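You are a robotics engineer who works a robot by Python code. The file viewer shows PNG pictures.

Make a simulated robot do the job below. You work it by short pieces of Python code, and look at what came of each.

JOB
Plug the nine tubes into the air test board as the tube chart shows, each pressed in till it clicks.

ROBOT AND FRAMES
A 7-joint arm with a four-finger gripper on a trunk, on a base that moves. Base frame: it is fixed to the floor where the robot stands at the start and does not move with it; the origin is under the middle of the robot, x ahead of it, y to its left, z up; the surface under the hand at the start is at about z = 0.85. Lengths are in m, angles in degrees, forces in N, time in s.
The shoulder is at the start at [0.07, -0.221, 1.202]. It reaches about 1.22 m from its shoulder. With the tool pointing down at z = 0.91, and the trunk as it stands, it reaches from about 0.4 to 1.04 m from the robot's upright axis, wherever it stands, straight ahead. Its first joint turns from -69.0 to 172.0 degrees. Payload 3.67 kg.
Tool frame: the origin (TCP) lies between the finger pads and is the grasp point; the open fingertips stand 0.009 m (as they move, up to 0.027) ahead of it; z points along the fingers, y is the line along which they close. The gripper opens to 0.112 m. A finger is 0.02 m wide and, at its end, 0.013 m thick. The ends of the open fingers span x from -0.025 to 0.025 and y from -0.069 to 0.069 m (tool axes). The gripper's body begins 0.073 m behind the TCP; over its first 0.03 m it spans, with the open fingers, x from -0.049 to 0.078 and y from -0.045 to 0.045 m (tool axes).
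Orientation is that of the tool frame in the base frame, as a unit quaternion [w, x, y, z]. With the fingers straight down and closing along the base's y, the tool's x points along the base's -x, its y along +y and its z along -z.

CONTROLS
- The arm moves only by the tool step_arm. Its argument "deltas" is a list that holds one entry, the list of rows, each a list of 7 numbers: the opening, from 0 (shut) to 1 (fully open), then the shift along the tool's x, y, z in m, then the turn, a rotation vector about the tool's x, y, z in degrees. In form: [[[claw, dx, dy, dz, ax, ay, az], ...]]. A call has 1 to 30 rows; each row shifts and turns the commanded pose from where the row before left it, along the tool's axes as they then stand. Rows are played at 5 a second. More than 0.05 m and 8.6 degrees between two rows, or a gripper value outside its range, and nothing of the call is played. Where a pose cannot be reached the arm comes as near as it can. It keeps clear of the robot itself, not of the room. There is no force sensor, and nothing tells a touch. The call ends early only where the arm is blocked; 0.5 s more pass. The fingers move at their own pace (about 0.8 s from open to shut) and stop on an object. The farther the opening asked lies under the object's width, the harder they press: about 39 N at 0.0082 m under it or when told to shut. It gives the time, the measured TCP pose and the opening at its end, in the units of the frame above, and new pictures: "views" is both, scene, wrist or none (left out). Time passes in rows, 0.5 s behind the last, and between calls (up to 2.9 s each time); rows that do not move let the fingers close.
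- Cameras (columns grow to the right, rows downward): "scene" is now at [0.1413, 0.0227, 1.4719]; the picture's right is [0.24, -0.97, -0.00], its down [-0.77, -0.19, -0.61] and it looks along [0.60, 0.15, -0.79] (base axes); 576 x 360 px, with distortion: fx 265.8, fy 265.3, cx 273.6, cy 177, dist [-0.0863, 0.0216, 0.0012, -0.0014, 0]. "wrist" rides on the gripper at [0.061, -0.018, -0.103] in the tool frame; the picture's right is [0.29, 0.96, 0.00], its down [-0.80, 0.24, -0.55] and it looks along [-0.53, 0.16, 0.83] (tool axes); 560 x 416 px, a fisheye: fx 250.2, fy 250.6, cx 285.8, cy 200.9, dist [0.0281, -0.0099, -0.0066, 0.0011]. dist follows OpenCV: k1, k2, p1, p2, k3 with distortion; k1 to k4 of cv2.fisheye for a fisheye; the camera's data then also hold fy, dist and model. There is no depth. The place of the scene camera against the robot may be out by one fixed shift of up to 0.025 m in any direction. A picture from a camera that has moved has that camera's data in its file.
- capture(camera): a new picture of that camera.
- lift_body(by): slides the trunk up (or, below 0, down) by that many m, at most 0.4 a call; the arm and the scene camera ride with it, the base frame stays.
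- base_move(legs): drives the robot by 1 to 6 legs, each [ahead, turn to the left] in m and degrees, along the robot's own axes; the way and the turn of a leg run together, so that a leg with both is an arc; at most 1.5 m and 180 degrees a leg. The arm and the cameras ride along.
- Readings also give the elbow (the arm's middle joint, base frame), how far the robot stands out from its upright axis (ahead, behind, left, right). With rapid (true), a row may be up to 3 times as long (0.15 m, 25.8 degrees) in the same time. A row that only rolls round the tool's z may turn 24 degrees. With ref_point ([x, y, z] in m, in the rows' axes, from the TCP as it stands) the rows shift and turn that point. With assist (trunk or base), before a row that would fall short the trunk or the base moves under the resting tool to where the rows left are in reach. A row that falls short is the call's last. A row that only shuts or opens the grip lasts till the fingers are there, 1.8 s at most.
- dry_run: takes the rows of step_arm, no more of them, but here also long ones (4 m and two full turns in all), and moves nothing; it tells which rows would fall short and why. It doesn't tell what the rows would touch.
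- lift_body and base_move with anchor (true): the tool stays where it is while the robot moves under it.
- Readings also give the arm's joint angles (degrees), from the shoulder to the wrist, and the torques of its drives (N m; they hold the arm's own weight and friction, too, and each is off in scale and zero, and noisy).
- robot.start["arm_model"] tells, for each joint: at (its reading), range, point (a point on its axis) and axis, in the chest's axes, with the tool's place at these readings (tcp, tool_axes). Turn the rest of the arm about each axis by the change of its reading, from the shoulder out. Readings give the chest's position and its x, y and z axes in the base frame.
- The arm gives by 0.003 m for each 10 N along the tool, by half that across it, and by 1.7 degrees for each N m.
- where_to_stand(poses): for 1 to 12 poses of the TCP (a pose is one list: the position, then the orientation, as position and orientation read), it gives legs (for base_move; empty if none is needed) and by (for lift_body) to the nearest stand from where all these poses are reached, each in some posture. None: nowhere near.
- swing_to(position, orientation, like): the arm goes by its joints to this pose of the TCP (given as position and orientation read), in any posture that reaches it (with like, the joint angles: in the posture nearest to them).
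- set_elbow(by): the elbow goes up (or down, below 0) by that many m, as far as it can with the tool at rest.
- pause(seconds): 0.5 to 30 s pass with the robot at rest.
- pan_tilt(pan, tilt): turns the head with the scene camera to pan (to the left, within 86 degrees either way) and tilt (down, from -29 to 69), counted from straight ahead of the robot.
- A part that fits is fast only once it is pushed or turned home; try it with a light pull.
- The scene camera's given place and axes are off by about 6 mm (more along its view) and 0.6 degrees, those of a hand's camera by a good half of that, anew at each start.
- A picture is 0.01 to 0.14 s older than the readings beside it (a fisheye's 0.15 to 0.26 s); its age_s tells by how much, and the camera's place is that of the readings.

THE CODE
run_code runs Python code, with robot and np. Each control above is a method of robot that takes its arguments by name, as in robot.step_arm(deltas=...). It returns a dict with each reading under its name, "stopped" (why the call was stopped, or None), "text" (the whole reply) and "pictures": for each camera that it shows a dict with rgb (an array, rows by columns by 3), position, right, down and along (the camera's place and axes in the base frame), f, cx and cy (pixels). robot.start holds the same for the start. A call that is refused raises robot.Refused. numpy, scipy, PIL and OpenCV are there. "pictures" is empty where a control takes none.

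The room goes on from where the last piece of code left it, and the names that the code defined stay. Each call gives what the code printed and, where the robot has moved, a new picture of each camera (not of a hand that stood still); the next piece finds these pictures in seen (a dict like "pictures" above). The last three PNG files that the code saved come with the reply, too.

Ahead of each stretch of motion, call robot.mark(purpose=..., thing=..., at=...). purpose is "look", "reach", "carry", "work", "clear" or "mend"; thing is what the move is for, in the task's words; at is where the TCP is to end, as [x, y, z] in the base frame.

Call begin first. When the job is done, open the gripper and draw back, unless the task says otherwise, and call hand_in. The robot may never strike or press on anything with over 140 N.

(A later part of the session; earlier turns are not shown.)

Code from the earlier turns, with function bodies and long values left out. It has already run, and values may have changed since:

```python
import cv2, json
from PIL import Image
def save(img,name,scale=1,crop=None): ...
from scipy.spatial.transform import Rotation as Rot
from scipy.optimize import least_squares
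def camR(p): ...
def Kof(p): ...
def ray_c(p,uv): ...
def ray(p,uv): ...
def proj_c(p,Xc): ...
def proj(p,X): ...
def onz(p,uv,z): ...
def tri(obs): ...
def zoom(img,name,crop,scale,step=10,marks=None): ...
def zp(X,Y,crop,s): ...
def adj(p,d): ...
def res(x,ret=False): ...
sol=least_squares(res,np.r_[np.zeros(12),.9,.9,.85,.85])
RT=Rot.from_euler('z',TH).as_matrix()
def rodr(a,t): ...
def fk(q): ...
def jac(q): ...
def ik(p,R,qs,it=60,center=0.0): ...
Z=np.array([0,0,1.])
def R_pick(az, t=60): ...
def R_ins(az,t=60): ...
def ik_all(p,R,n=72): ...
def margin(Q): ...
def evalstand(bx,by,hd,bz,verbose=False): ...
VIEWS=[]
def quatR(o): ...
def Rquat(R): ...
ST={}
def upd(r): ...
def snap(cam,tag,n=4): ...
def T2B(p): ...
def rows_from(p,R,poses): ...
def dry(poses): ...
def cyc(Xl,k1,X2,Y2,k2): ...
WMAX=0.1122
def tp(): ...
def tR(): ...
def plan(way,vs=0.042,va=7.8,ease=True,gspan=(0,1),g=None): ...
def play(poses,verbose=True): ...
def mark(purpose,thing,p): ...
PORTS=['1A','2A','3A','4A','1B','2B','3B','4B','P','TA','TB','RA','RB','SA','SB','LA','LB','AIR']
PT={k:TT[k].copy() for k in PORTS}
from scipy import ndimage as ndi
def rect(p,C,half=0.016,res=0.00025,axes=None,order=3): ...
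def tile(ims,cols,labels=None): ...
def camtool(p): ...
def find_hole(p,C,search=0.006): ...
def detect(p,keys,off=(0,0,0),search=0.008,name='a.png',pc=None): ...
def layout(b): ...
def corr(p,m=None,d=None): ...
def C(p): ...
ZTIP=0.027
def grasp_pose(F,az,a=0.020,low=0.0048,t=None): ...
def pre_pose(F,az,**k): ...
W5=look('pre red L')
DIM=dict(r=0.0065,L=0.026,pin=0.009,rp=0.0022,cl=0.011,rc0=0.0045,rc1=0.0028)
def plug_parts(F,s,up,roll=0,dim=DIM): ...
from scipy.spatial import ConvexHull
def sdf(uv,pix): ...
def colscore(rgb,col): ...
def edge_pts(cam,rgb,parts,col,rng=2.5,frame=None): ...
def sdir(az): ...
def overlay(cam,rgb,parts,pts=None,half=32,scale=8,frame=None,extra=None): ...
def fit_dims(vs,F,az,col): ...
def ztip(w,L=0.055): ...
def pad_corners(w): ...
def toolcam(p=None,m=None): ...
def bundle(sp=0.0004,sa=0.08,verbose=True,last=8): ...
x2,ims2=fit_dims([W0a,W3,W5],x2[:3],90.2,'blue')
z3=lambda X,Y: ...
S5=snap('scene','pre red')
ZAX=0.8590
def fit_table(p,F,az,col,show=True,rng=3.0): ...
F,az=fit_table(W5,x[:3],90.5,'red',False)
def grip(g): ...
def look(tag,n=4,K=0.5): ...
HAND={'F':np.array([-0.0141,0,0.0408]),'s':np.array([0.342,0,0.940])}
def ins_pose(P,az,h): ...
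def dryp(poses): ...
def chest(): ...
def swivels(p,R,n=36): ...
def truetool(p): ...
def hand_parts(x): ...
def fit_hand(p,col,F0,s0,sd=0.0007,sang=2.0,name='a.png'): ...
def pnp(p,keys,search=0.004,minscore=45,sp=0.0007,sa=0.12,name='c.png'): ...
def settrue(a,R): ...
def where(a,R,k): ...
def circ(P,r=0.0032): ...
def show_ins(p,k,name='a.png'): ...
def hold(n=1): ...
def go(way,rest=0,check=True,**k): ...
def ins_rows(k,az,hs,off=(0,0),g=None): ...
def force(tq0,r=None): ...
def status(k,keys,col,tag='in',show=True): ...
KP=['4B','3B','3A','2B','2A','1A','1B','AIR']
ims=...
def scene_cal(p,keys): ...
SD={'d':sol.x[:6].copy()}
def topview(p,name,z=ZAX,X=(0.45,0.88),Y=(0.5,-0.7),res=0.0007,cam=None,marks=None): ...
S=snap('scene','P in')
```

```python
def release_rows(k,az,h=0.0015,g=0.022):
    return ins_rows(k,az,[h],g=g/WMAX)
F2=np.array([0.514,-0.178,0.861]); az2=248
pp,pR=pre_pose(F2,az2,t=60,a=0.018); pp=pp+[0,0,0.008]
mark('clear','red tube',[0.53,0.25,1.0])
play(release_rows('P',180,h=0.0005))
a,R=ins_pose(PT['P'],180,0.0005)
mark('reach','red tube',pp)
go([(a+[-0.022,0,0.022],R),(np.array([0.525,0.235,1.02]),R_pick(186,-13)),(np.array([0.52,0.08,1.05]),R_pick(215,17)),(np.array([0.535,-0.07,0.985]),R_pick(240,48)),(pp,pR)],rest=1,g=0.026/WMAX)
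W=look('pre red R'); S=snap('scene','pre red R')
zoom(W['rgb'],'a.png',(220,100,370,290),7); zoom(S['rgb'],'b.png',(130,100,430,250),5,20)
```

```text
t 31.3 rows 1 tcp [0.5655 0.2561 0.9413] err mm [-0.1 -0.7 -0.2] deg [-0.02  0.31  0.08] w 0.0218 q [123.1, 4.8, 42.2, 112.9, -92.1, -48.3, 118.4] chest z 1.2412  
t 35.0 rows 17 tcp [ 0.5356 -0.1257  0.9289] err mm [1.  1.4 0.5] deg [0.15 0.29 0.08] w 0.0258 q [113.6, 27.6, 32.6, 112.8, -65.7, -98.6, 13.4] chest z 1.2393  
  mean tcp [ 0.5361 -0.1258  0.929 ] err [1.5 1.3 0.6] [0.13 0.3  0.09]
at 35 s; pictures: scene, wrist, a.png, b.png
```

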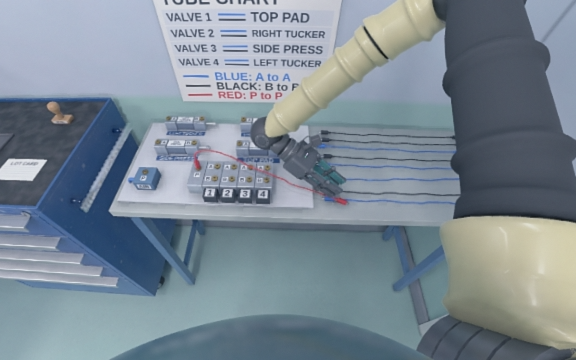

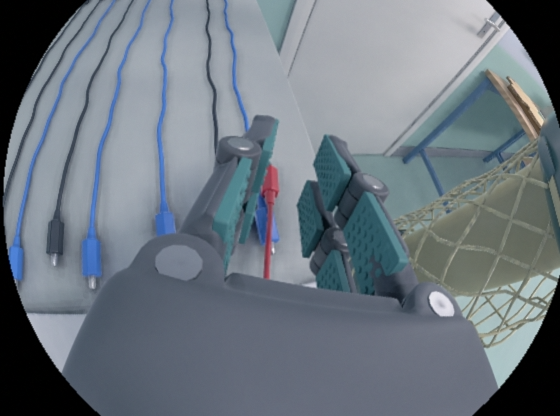

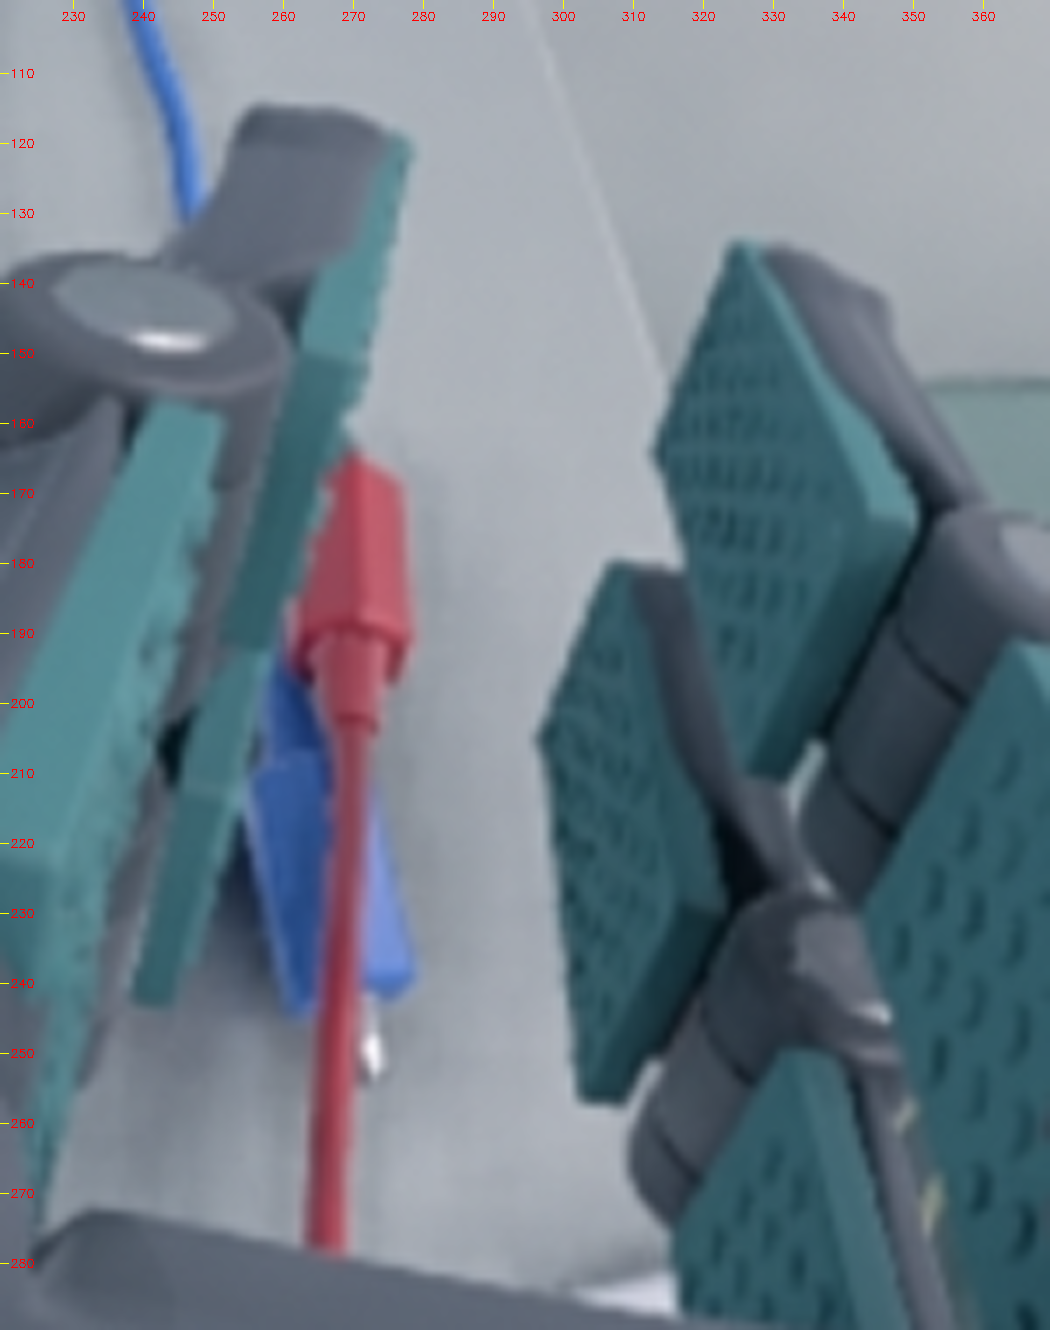

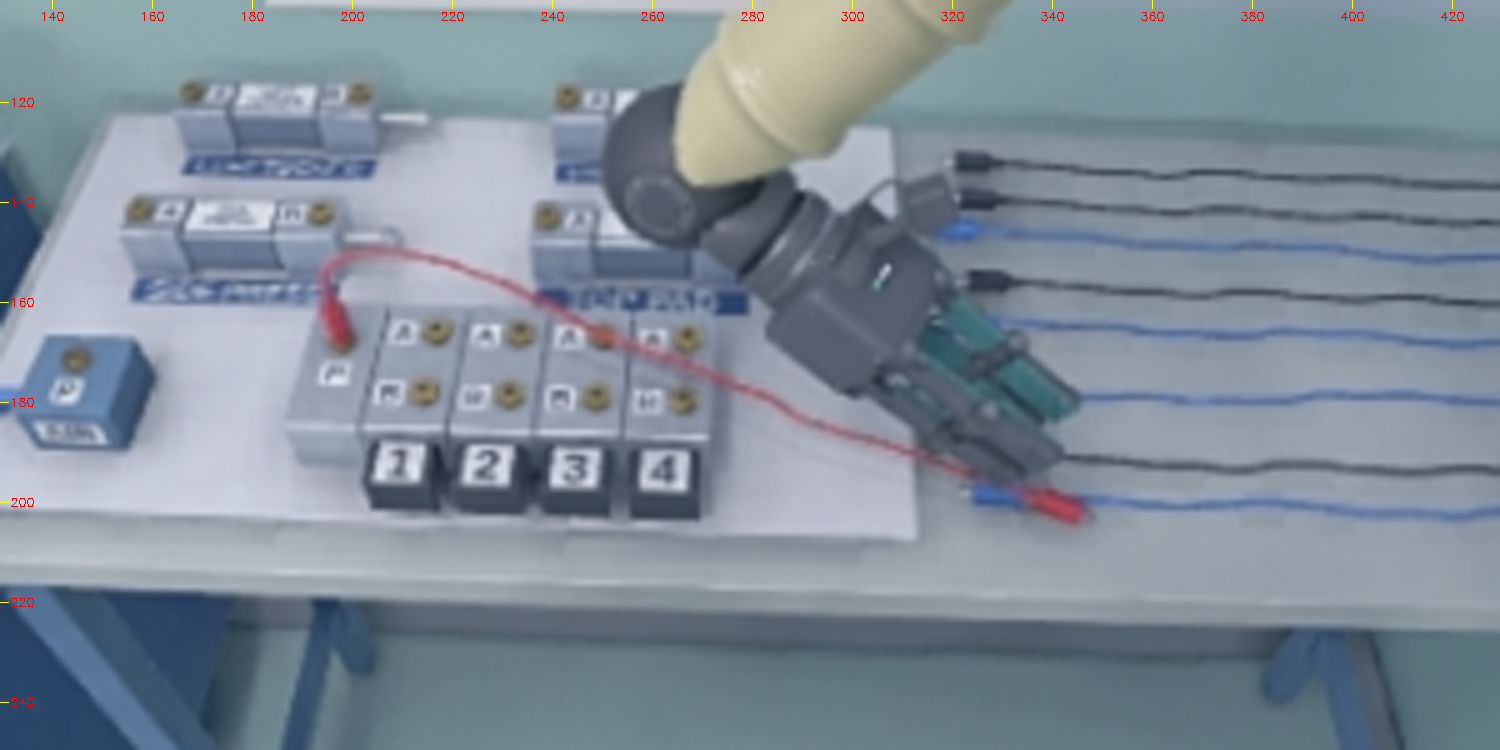

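```python
DIM.update(cl=0.0098,rc0=0.0042,rc1=0.0029)
def samp(sc,P): return cv2.remap(sc,P[None,:,0].astype(np.float32),P[None,:,1].astype(np.float32),cv2.INTER_CUBIC)[0]
def finger_ok(e,w):
    # pixels right of the near finger's edge (edge moves with the opening)
    x0=286.5-(w-0.0154)*1000*1.58; return e[:,0]>x0-(e[:,1]-162)*0.40+1.2
def edges2(cam,rgb,parts,col,rng,frame,use=(0,1),thr=8):
    uv=[proj(cam,q@frame.T) for q in parts]; sc=colscore(rgb,col); out=[]
    for j in use:
        V=uv[j][ConvexHull(uv[j]).vertices]
        for a,b in zip(V,np.roll(V,-1,0)):
            n=np.linalg.norm(b-a)
            if n<2: continue
            t=(b-a)/n; nn=np.array([t[1],-t[0]])
            for u in np.arange(0.8,n-0.7,1.0):
                c=a+t*u; o=np.array([c+nn*1.5,c+nn*0.3])
                if min(sdf(uv[i],o).min() for i in range(4) if i!=j)<0.6: continue
                ds=np.arange(-rng-1,rng+1.01,0.25); v=samp(sc,c+np.outer(ds,nn))
                g=ndi.gaussian_filter1d(v,2,order=1)*-4; i=g[4:-4].argmax()+4
                if g[i]<thr or i in(4,len(g)-5): continue
                di=0.5*(g[i-1]-g[i+1])/(g[i-1]-2*g[i]+g[i+1]); out.append(c+nn*(ds[i]+di*.25))
    return np.array(out).reshape(-1,2)
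def usdf(cam,parts,e,frame): 
    if len(e)==0: return np.zeros(0)
    return np.minimum(sdf(proj(cam,parts[0]@frame.T),e),sdf(proj(cam,parts[1]@frame.T),e))
def sv3(az,el): return np.array([np.cos(el)*np.cos(az),np.cos(el)*np.sin(az),np.sin(el)])
def fit3d(ps,F,az,col,el=0,sz=0.01,sel=15,name='a.png',rng=4,roll=0):
    cams=[adj(p,SD['d']) if p['cam']=='scene' else C(p) for p in ps]
    x=np.r_[F,np.radians(az),np.radians(el),np.radians(roll)]; mk=lambda x:plug_parts(x[:3],sv3(x[3],x[4]),Z,x[5])
    for it in range(7):
        E=[]
        for p,c in zip(ps,cams):
            e=edges2(c,p['rgb'],mk(x),col,(rng if it<3 else 2 if it<5 else 1.3)*(0.6 if p['cam']=='scene' else 1),RT)
            if p['cam']=='wrist' and len(e): e=e[finger_ok(e,p['w'])|(e[:,0]<170)|(e[:,1]<105)]
            E.append(e)
        f=lambda x:np.concatenate([usdf(c,mk(x),e,RT)/0.5 for c,e in zip(cams,E)]+[[(x[2]-ZAX)/sz*3,x[4]/np.radians(sel)*3,x[5]/np.radians(20)]])
        s=least_squares(f,x,loss='soft_l1',f_scale=1,x_scale=[1e-3]*3+[.05]*3); x=s.x
    print('  plug',col,x[:3].round(4),'az,el,roll',np.degrees(x[3:]).round(1),'n',[len(e) for e in E],'rms',(np.sqrt((s.fun[:-3]**2).mean())*.5).round(2))
    if name: Image.fromarray(tile([overlay(c,p['rgb'],mk(x),e,*((36,8) if p['cam']=='wrist' else (18,16))) for p,c,e in zip(ps,cams,E)],3)).save(name)
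    return x[:3],np.degrees(x[3]),np.degrees(x[4])
cam=C(W); r0=onz(cam,(270,192),0.865)[0]@RT; f0=onz(cam,(269,170),0.86)[0]@RT; print(r0,f0)
WR=W; F2,az2,el2=fit3d([W,S],f0,np.degrees(np.arctan2(*(f0-r0)[1::-1])),'red',el=-10)
```

```text
[ 0.52610171 -0.15554053  0.865     ] [ 0.52143737 -0.17789672  0.86      ]
  plug red [ 0.5205 -0.1796  0.8565] az,el,roll [-101.5   -6.4   -9.9] n [59, 15] rms 0.24
at 35 s; pictures: a.png
```

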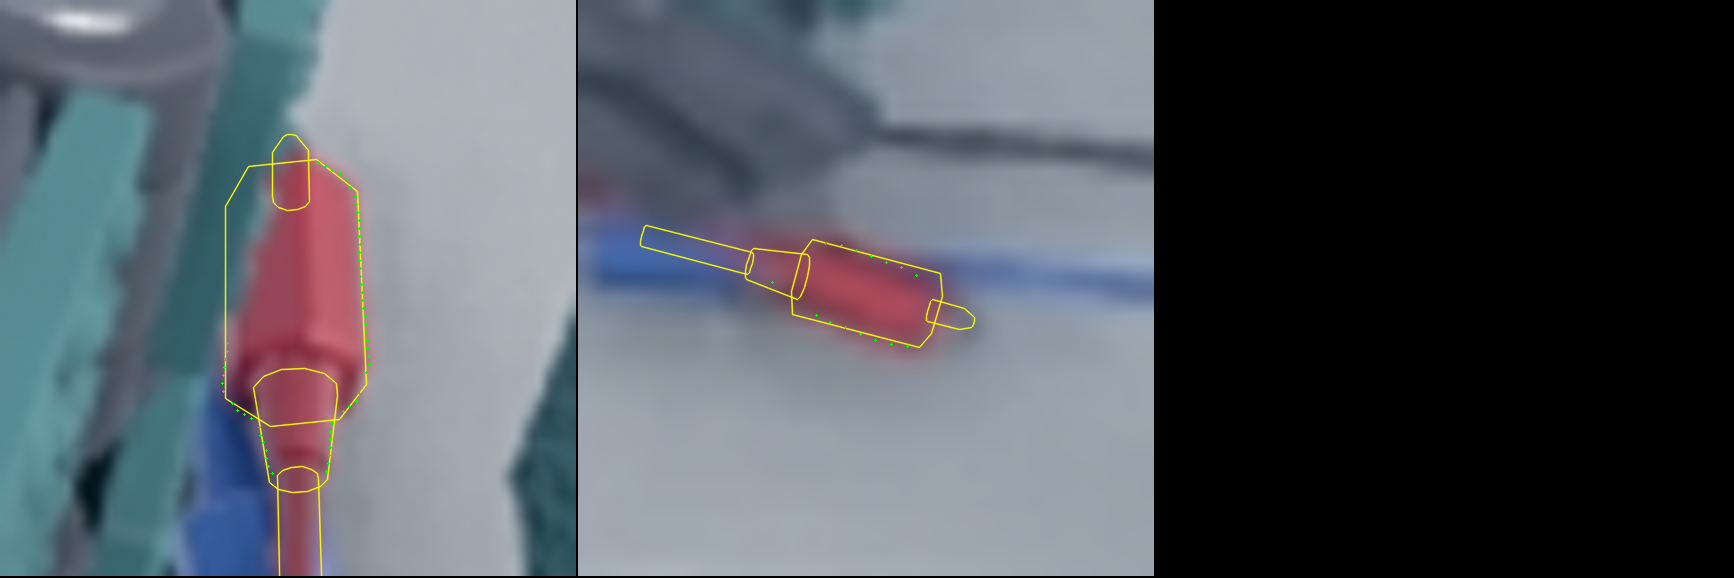

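```python
def alpha_img(rgb,col):
    f=rgb.astype(np.float32)+1
    if col=='red': s=(f[...,0]-f[...,1])
    elif col=='blue': s=(f[...,2]-f[...,1])
    else: s=-f.mean(-1)
    return s
def fit3a(ps,F,az,col,el=0,sz=0.002,sel=15,name='a.png',roll=0,z0=None,iters=3):
    cams=[adj(p,SD['d']) if p['cam']=='scene' else C(p) for p in ps]; z0=ZAX if z0 is None else z0
    x=np.r_[F,np.radians(az),np.radians(el),np.radians(roll)]; mk=lambda x:plug_parts(x[:3],sv3(x[3],x[4]),Z,x[5])
    from scipy.special import erf
    for it in range(iters):
        D=[]
        for p,c in zip(ps,cams):
            uv=[proj(c,q@RT.T) for q in mk(x)]; al=np.concatenate(uv[:2]); lo=al.min(0).astype(int)-6; hi=al.max(0).astype(int)+7
            G=np.stack(np.meshgrid(np.arange(lo[0],hi[0]),np.arange(lo[1],hi[1])),-1).reshape(-1,2)
            d=np.minimum(sdf(uv[0],G),sdf(uv[1],G)); k=d<(5 if it==0 else 3)
            if p['cam']=='wrist': k&=finger_ok(G,p['w'])|(G[:,0]<170)|(G[:,1]<105)
            G=G[k]; d=d[k]; v=alpha_img(p['rgb'],col)[G[:,1],G[:,0]]
            fg=np.percentile(v[d<0],60); bg=np.median(v[d>1.5]); D.append((G,np.clip((v-bg)/(fg-bg),0,1)))
        def f(x):
            r=[]
            for p,c,(G,v) in zip(ps,cams,D):
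                uv=[proj(c,q@RT.T) for q in mk(x)]; sg=0.8 if col=='black' else 1.0
                al=0
                for u in uv[:3]: al=np.maximum(al,0.5-0.5*erf(sdf(u,G)/sg/1.414))
                r.append((al-v)/0.3)
            return np.concatenate(r+[[(x[2]-z0)/sz*3,(x[4]-np.radians(el))/np.radians(sel)*3,x[5]/np.radians(10)]])
        s=least_squares(f,x,loss='soft_l1',f_scale=1,x_scale=[1e-3]*3+[.05]*3); x=s.x
    print('  plug',col,x[:3].round(4),'az,el,roll',np.degrees(x[3:]).round(1),'rms',(np.sqrt((s.fun[:-3]**2).mean())*.3).round(3))
    if name: Image.fromarray(tile([overlay(c,p['rgb'],mk(x),None,*((36,8) if p['cam']=='wrist' else (18,16))) for p,c in zip(ps,cams)],len(ps))).save(name)
    return x[:3],np.degrees(x[3])%360,np.degrees(x[4])
F2,az2,el2=fit3a([W,S],f0,258,'red',el=-12)
_=fit3a([W5,S5],F,90.5,'red',name='b.png')
```

```text
plug red [ 0.5199 -0.1797  0.8559] az,el,roll [257.  -12.9   1. ] rms 0.094
  plug red [ 0.4968 -0.1241  0.8573] az,el,roll [89.8 -2.  -3.3] rms 0.072
at 35 s; pictures: a.png, b.png
```

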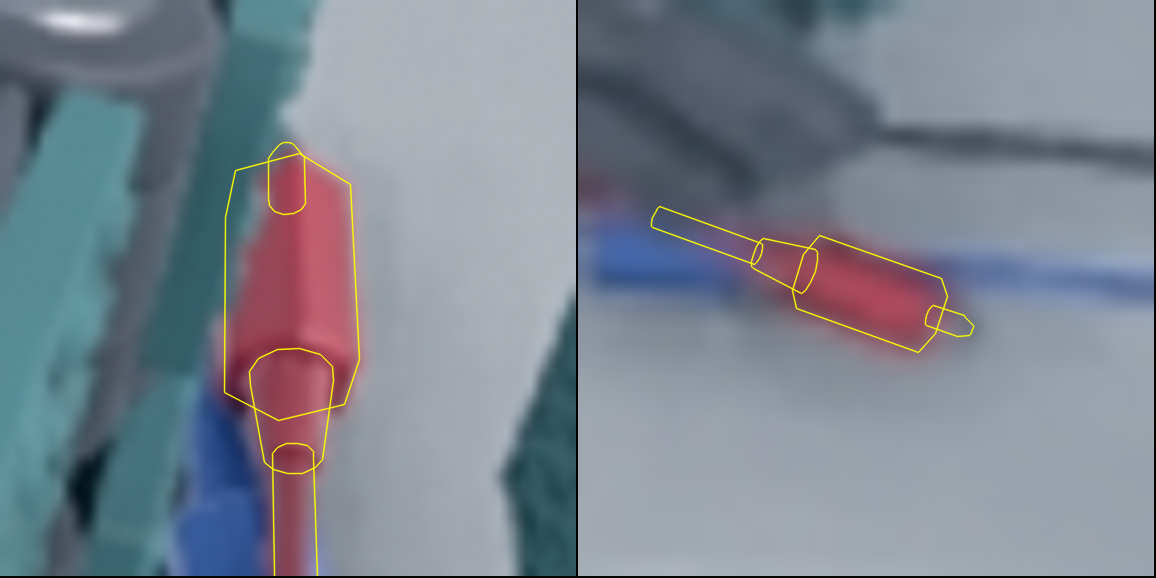

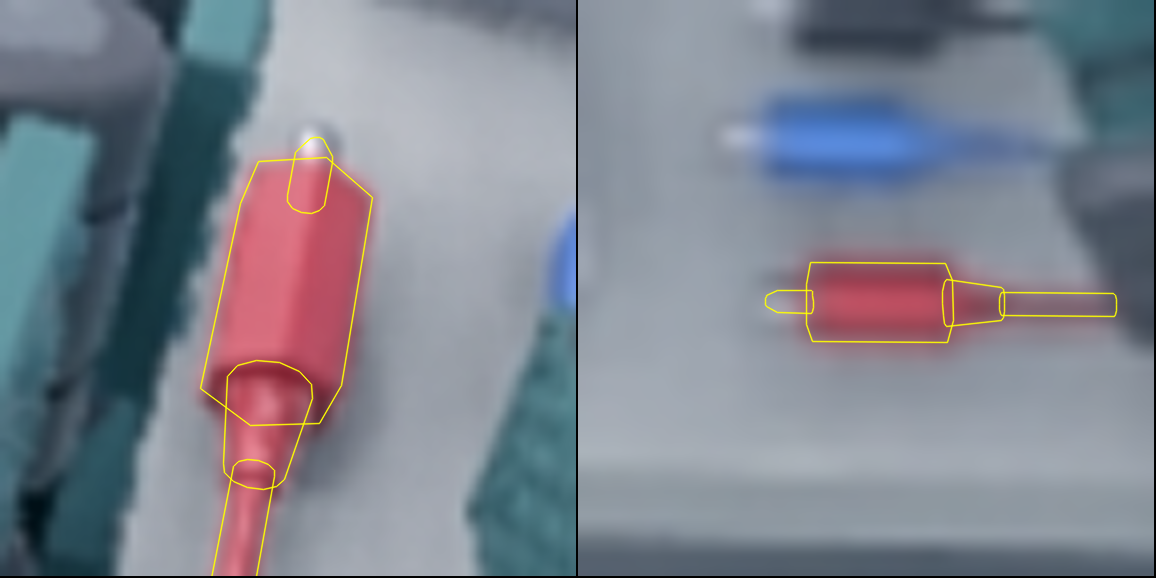

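```python
ZAX=0.8582
def grasp_pose(F,az,el=0,a=0.018,low=0.0048,t=70):
    R=R_pick(az,t+el); s=sv3(np.radians(az),np.radians(el)); u=sv3(np.radians(az),np.radians(el+90))
    C0=np.array(F)-a*s-low*u
    return C0-R@np.array([-0.025,0,ZTIP]),R
def pre_pose(F,az,**k):
    p,R=grasp_pose(F,az,**k); return p-0.03*R[:,2]+0.016*Z,R
F2=F2+[0,0,0.001]
gp,gR=grasp_pose(F2,az2,el2,a=0.017,low=0.0032)
mark('reach','red tube',gp)
go([(gp-0.005*gR[:,2]+0.013*Z,gR),(gp,gR)],g=0.022/WMAX,vs=0.02,rest=1)
W=look('at red R'); S=snap('scene','at red R')
F3,az3,el3=fit3a([WR,W],F2,az2,'red',el=el2,sz=0.004)
print('F in tool',(tR().T@(F3-tp())).round(4),'s',(tR().T@sv3(np.radians(az3),np.radians(el3))).round(3),'C0',(tp()+tR()@[-0.025,0,ZTIP]).round(4))
```

```text
t 36.2 rows 5 tcp [ 0.5261 -0.1542  0.893 ] err mm [ 0.3 -0.2 -0.2] deg [-0.17  0.26 -0.21] w 0.0218 q [112.2, 28.6, 30.5, 117.3, -75.8, -94.2, 12.3] chest z 1.2423  
  mean tcp [ 0.5267 -0.1538  0.8925] err [ 0.9  0.1 -0.7] [-0.12  0.21 -0.24]
  plug red [ 0.5203 -0.1795  0.8563] az,el,roll [257.6 -13.6   1.4] rms 0.098
F in tool [-0.0161  0.0002  0.0418] s [ 0.328 -0.015  0.945] C0 [ 0.5245 -0.1628  0.8569]
at 36 s; pictures: scene, wrist, a.png
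```

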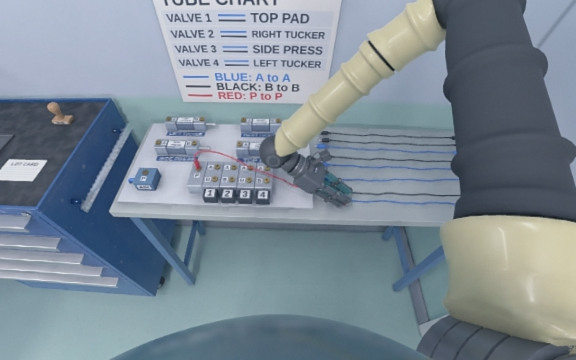

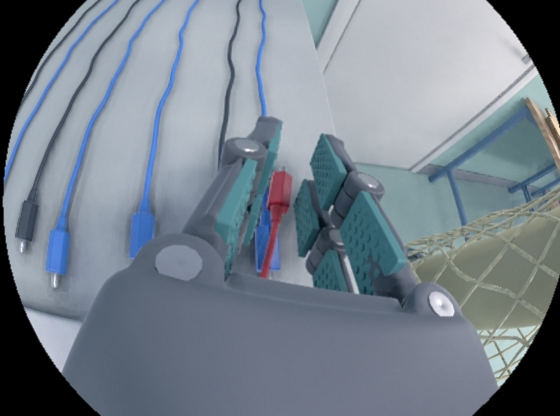

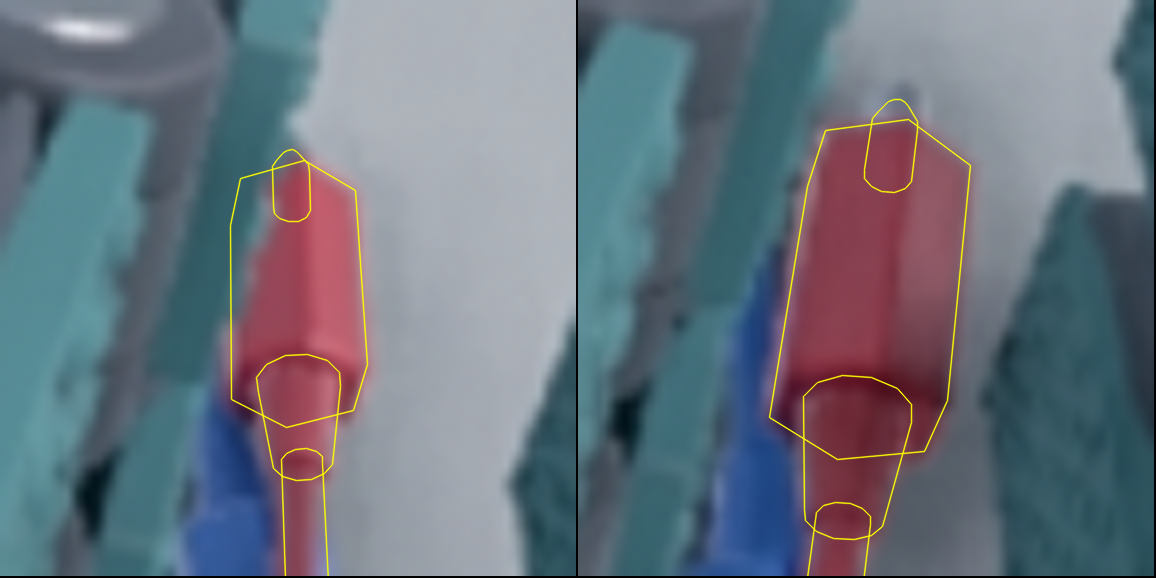

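```python
HAND['F']=tR().T@(F3-tp()); HAND['s']=tR().T@sv3(np.radians(az3),np.radians(el3)); HAND['F'][1]=0; HAND['s'][1]=0
grip(0.0)
mark('carry','red tube',ins_pose(PT['AIR'],180,0.0)[0])
go([(gp+[0,0.004,0.03],gR)],vs=0.02,rest=1)
W=look('lift red R'); S=snap('scene','lift red R')
Fh,sh,im=fit_hand(W,'red',HAND['F'],HAND['s']); Image.fromarray(im).save('a.png'); zoom(S['rgb'],'b.png',(130,100,430,250),5,20)
```

```text
t 36.7 rows 1 tcp [ 0.5258 -0.1543  0.8931] err mm [-0.4 -0.4  0.3] deg [-0.01  0.21  0.24] w 0.0151 q [112.2, 28.6, 30.4, 117.4, -76.1, -94.1, 12.1] chest z 1.2423  
t 37.7 rows 4 tcp [ 0.5254 -0.1494  0.9231] err mm [-0.4  0.6 -0.1] deg [-0.12  0.29  0.06] w 0.0151 q [115.3, 29.2, 31.1, 119.0, -74.3, -95.8, 11.5] chest z 1.2418  
  mean tcp [ 0.5264 -0.1502  0.9239] err [ 0.6 -0.3  0.7] [-0.1   0.25  0.1 ]
  in hand F [-0.0158 -0.0001  0.0419] pitch,yaw,roll [19.4 -0.5  0.4] tip [-0.0131 -0.0002  0.0495] n 46 rms 0.24
at 38 s; pictures: scene, wrist, a.png, b.png
```

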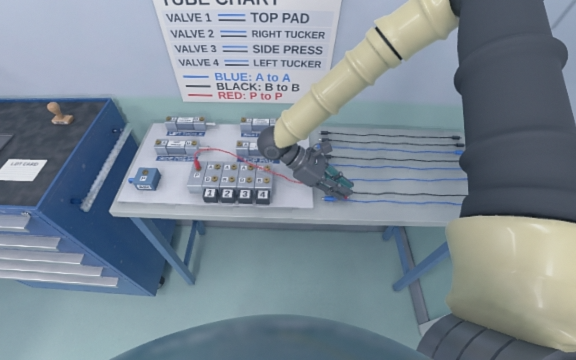

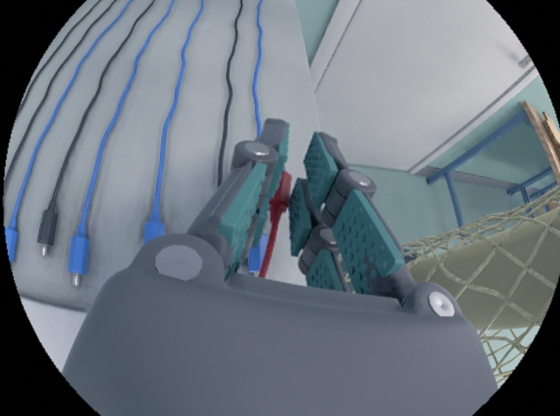

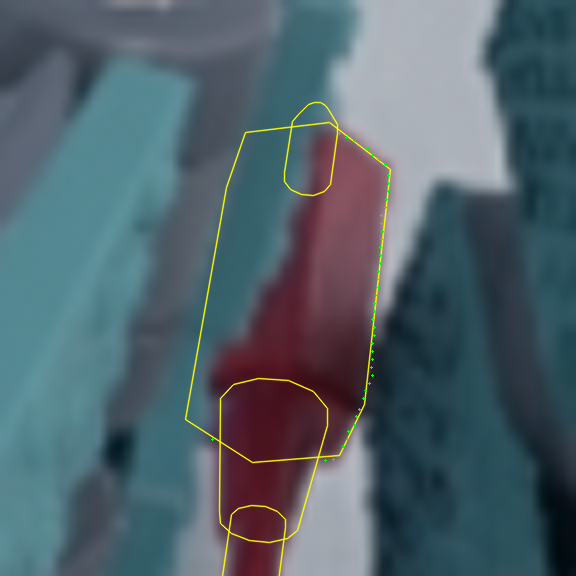

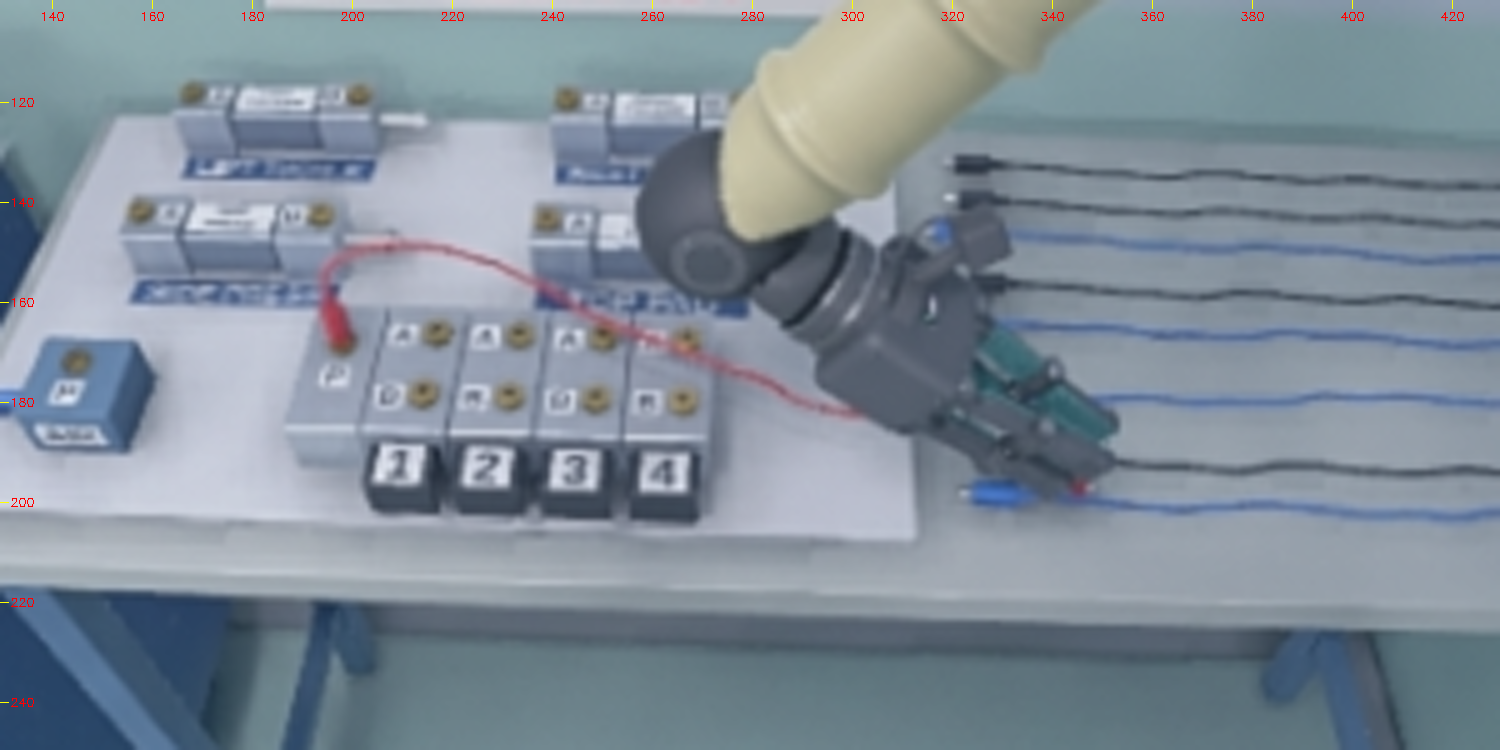

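```python
def sethand(Fh,sh,ky=0.5):
    HAND['F']=Fh.copy(); s=sh.copy(); s[1]*=ky; HAND['s']=s/np.linalg.norm(s)
sethand(Fh,sh)
def find_hole(p,C0,search=0.006,ro=(0.0038,0.0058)):
    res=0.00025; a,uv=rect(p,C0,0.022,res); f=a.astype(np.float32)
    yel=(f[...,0]+f[...,1])/2-f[...,2]; lum=f[...,0]
    n=a.shape[0]//2; yy,xx=np.mgrid[-32:33,-32:33]*res; rr=np.hypot(xx,yy)
    kin=(rr<0.0026).astype(np.float32); kout=((rr>ro[0])&(rr<ro[1])).astype(np.float32); kin/=kin.sum(); kout/=kout.sum()
    sc=cv2.filter2D(yel+0.5*lum,-1,kout-kin); yo=cv2.filter2D(yel,-1,kout)
    Y,X=np.mgrid[-n:n+1,-n:n+1]*res; s2=np.where((np.hypot(X,Y)<search)&(yo>12),sc,-1e9)
    i,j=np.unravel_index(s2.argmax(),s2.shape)
    if s2[i,j]<0: return None
    di=0.5*(sc[i-1,j]-sc[i+1,j])/(sc[i-1,j]-2*sc[i,j]+sc[i+1,j]); dj=0.5*(sc[i,j-1]-sc[i,j+1])/(sc[i,j-1]-2*sc[i,j]+sc[i,j+1])
    Xp=C0+np.array([-(i+di-n)*res,-(j+dj-n)*res,0])
    return proj(p,T2B(Xp))[0],float(sc[i,j]),Xp
def pre_ins(k,az,h=0.02,side=0.0045):
    p,R=ins_pose(PT[k],az,h); return p-side*R[:,1],R
FILLED={'P'}
def free(): return [k for k in PORTS if k not in FILLED]
ip,iR=pre_ins('AIR',360)
go([(np.array([0.56,-0.09,1.02]),R_pick(275,40)),(np.array([0.63,0.05,1.12]),R_pick(310,12)),(np.array([0.64,0.24,1.16]),R_pick(345,-8)),(np.array([0.605,0.39,1.07]),R_pick(358,-18)),(ip,iR)],rest=2)
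W=look('pre AIR'); S=snap('scene','pre AIR')
a,R=pnp(W,free(),minscore=35); where(a,R,'AIR')
Fh,sh,im=fit_hand(W,'red',HAND['F'],HAND['s']); show_ins(W,'AIR'); zoom(S['rgb'],'b.png',(90,80,390,260),5,20)
```

```text
t 42.8 rows 25 tcp [0.6    0.4175 0.963 ] err mm [-2.2 -0.3  0.5] deg [-0.05 -0.08 -0.02] w 0.0151 q [96.7, 4.8, 71.2, 72.2, -58.3, -78.6, -102.3] chest z 1.2399  
  mean tcp [0.6013 0.4178 0.9625] err [-0.9 -0.1 -0.1] [ 0.   -0.16 -0.01]
  pnp ['1A', '1B', 'SB', 'AIR'] d [-2.7 -2.9 -0.1] [-0.03 -0.01  0.02] max 0.18
  pin off AIR: [-3.5  1.5] mm, face height 19.8 mm, lean [ 0.2 -0. ] deg
  in hand F [-0.016   0.0001  0.0416] pitch,yaw,roll [21.1 -0.3  3.1] tip [-0.0131  0.      0.0491] n 46 rms 0.33
at 43 s; pictures: scene, wrist, c.png, a.png, b.png
```

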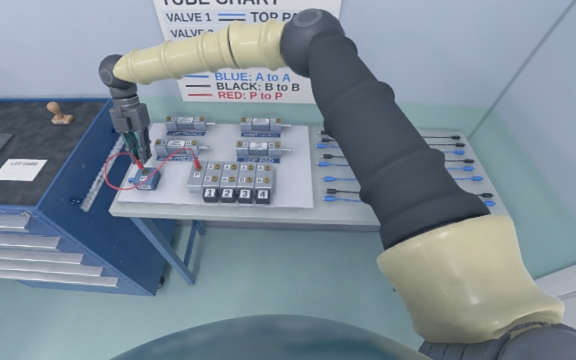

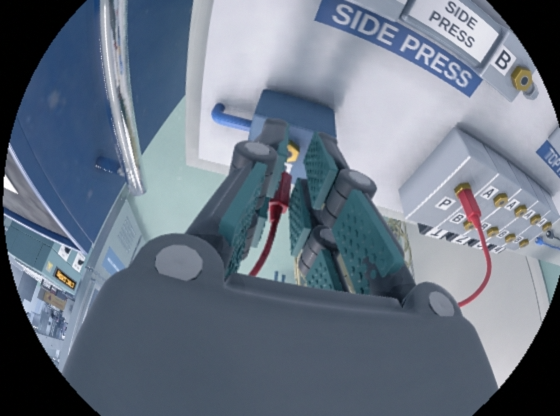

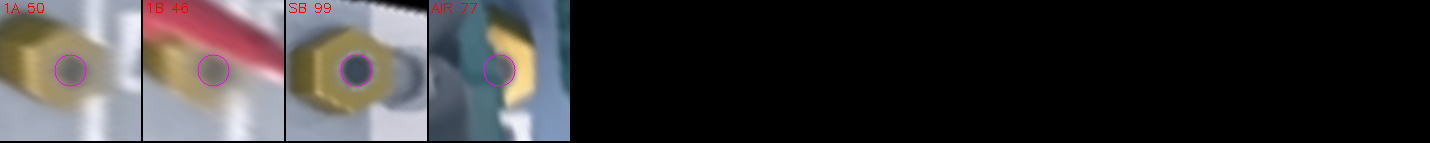

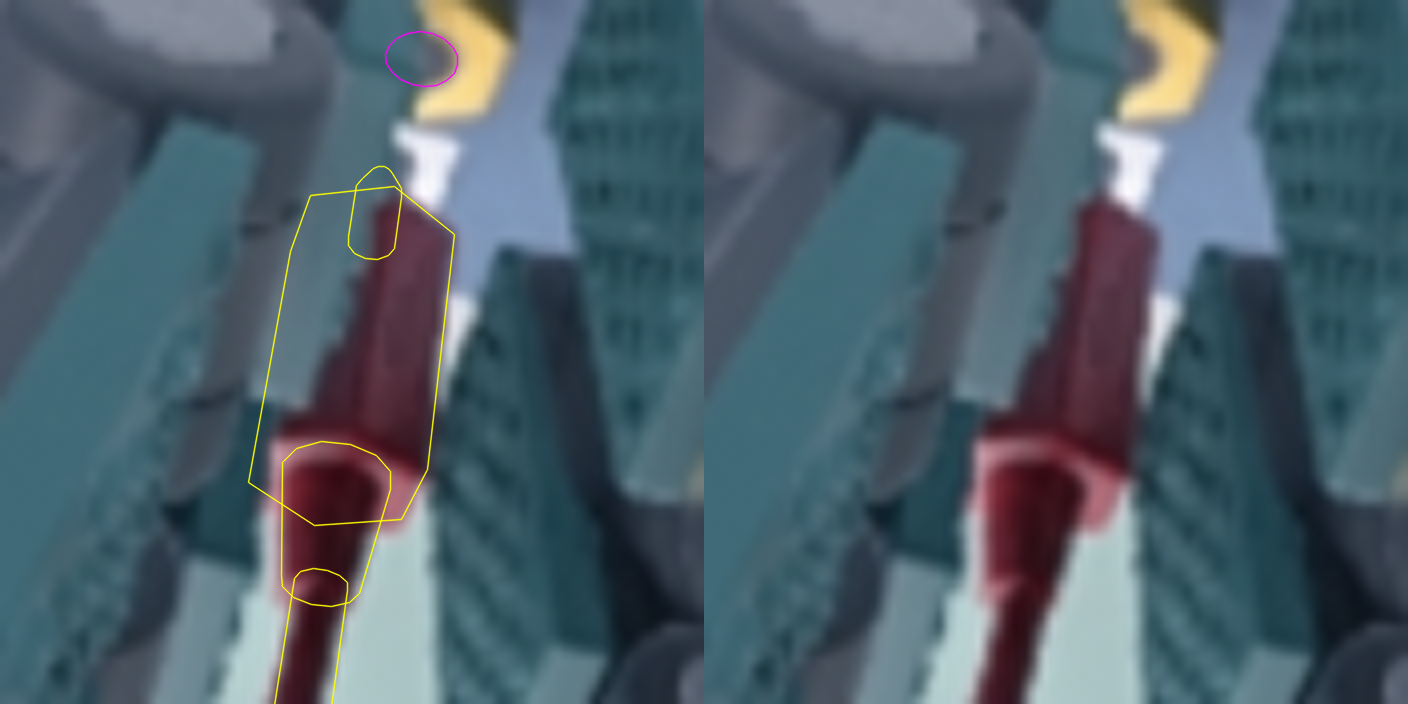

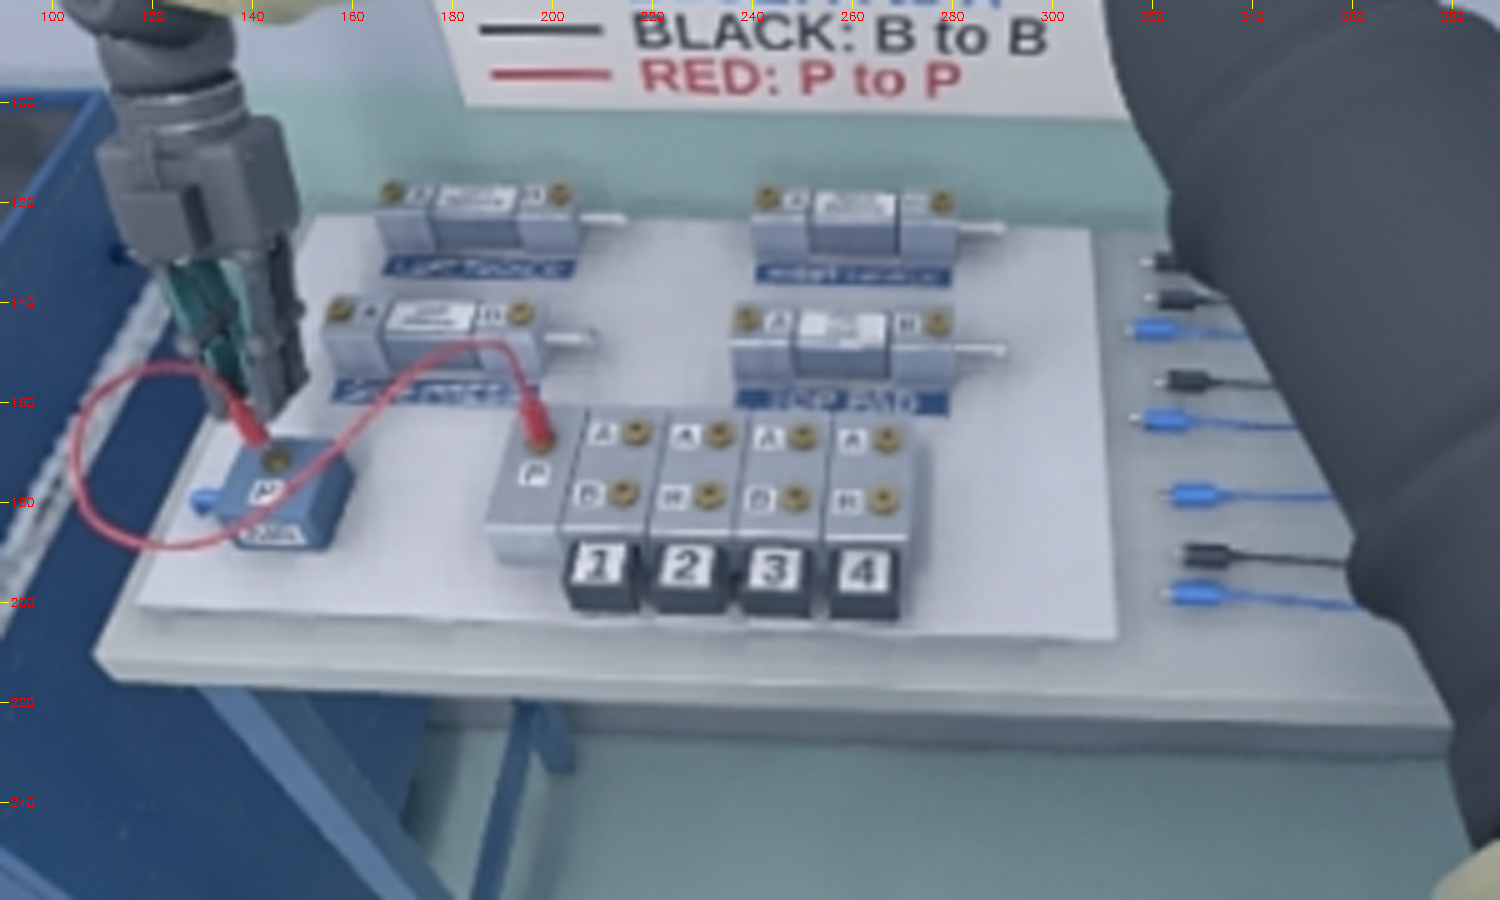

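```python
def hexo(P,r=0.0091): an=np.radians(np.arange(0,360,60)); return P+np.c_[np.cos(an),np.sin(an),0*an]*r
def show_port(p,ks,name='c.png'):
    ims=[]
    for k in ks:
        a,_=rect(C(p),PT[k],0.016,0.0001); a=a.copy(); cv2.circle(a,(160,160),31,(255,0,255),1,cv2.LINE_AA)
        h=hexo(np.zeros(3)); cv2.polylines(a,[np.c_[160-h[:,1]/1e-4,160-h[:,0]/1e-4].round().astype(np.int32)],True,(255,0,255),1,cv2.LINE_AA); ims.append(a)
    Image.fromarray(tile(ims,min(5,len(ims)),list(ks))).save(name)
show_port(W,['AIR','SB','1A','P'])
zoom(W['rgb'],'a.png',(430,160,520,250),9)
Fp,azp,elp=None,None,None
cam=C(W); parts=plug_parts(PT['P']+[0,0,0.0014],-Z,np.array([-1.,0,0]))
Image.fromarray(overlay(cam,W['rgb'],parts,None,30,12)).save('b.png')
```

```text
at 43 s; pictures: c.png, a.png, b.png
```

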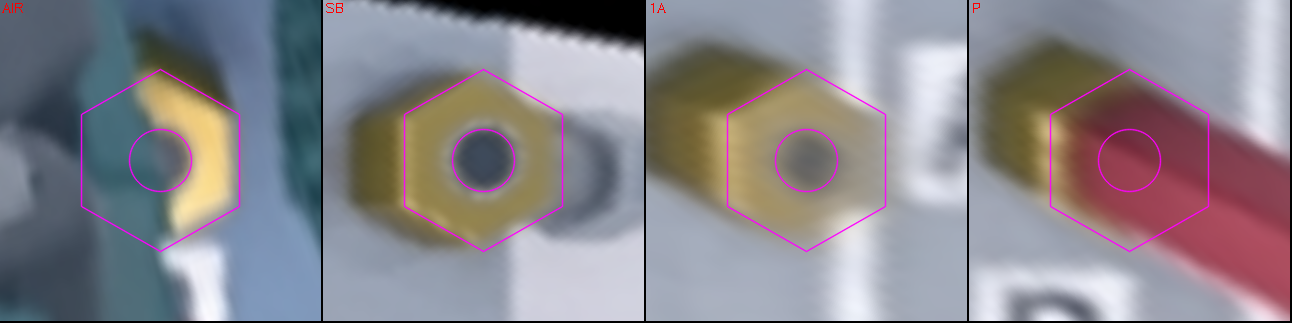

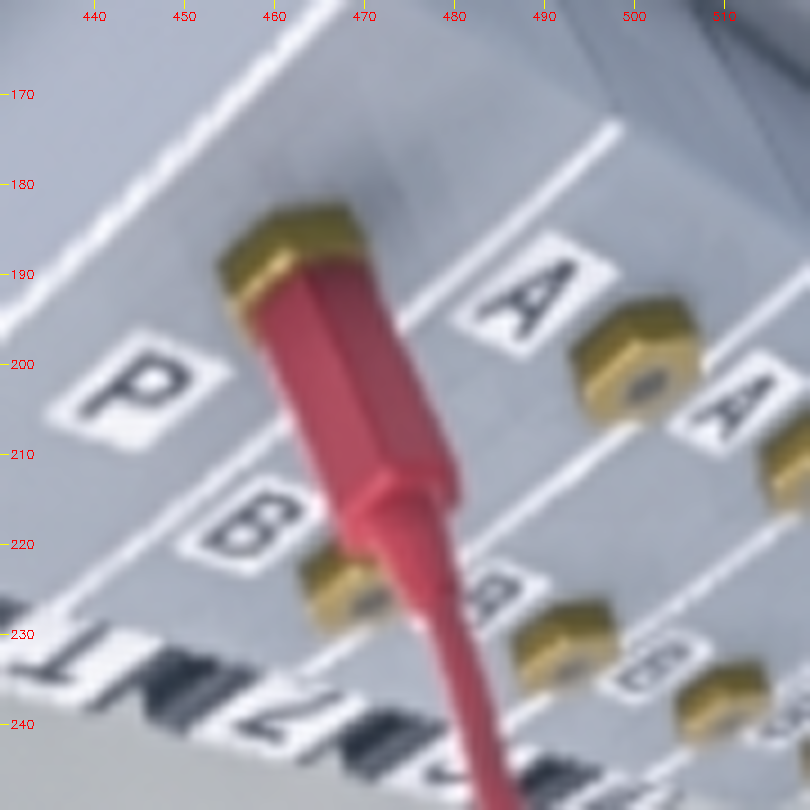

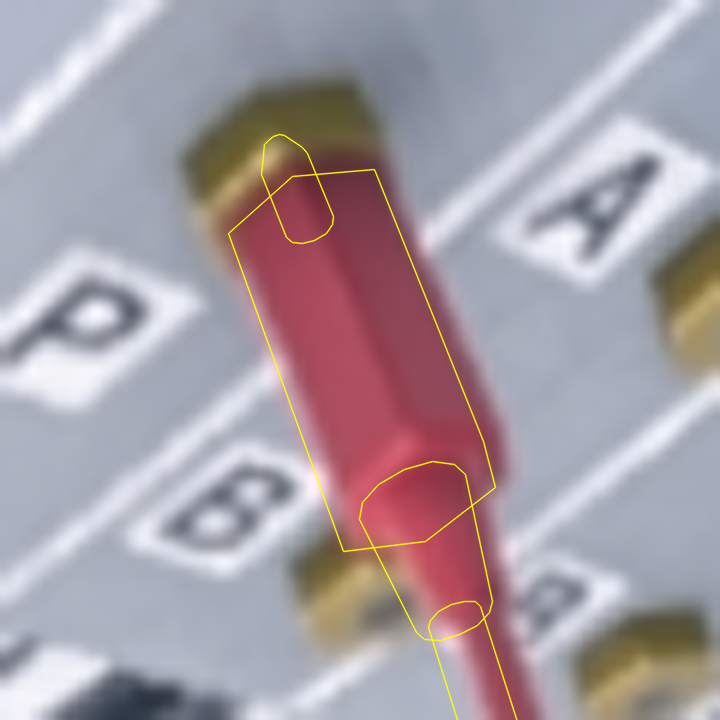

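```python
W['obs'].pop('1B',None); W['obs'].pop('AIR',None)
settrue(a,R); TQ0=ST['r']['joint torques']; OFF=(0.0004,0.0005)
mark('work','red tube',ins_pose(PT['AIR'],360,0.0)[0])
play(ins_rows('AIR',360,[0.014,0.011,0.009,0.006,0.003,0.001,0.001],OFF))
def status(k,col,keys=None,show=True,fit=True):
    p=look('in '+k,K=0); a,R=pnp(p,keys or [q for q in free() if q!=k],name=None,sp=0.002,sa=0.15,minscore=40); p['obs']={}
    Fh,sh=HAND['F'],HAND['s']
    if fit: Fh,sh,im=fit_hand(p,col,HAND['F'],HAND['s'])
    Fw=a+R@Fh; print('  >> face off %s: %s mm  force %.1f'%(k,((Fw-PT[k])*1e3).round(1),force(TQ0)))
    if show: show_ins(p,k)
    return (Fw-PT[k])*1e3
status('AIR','red',['SB','1A'])
```

```text
t 44.3 rows 7 tcp [0.6042 0.4166 0.9486] err mm [1.6 2.7 5.1] deg [-0.05  0.78  0.14] w 0.0151 q [95.6, 4.5, 70.7, 70.7, -57.9, -78.6, -103.8] chest z 1.24  
  mean tcp [0.6052 0.4165 0.948 ] err [2.6 2.7 4.5] [-0.1   0.72  0.1 ]
  pnp ['SB', '1A'] d [-1.9 -3.6  0.3] [ 0.02 -0.04 -0.04] max 0.02
  in hand F [-0.0168 -0.0001  0.0414] pitch,yaw,roll [19.  -0.4  0.2] tip [-0.0142 -0.0002  0.049 ] n 41 rms 0.2
  >> face off AIR: [-0.  -0.4  6.9] mm  force 7.1
at 44 s; pictures: scene, wrist, a.png
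```

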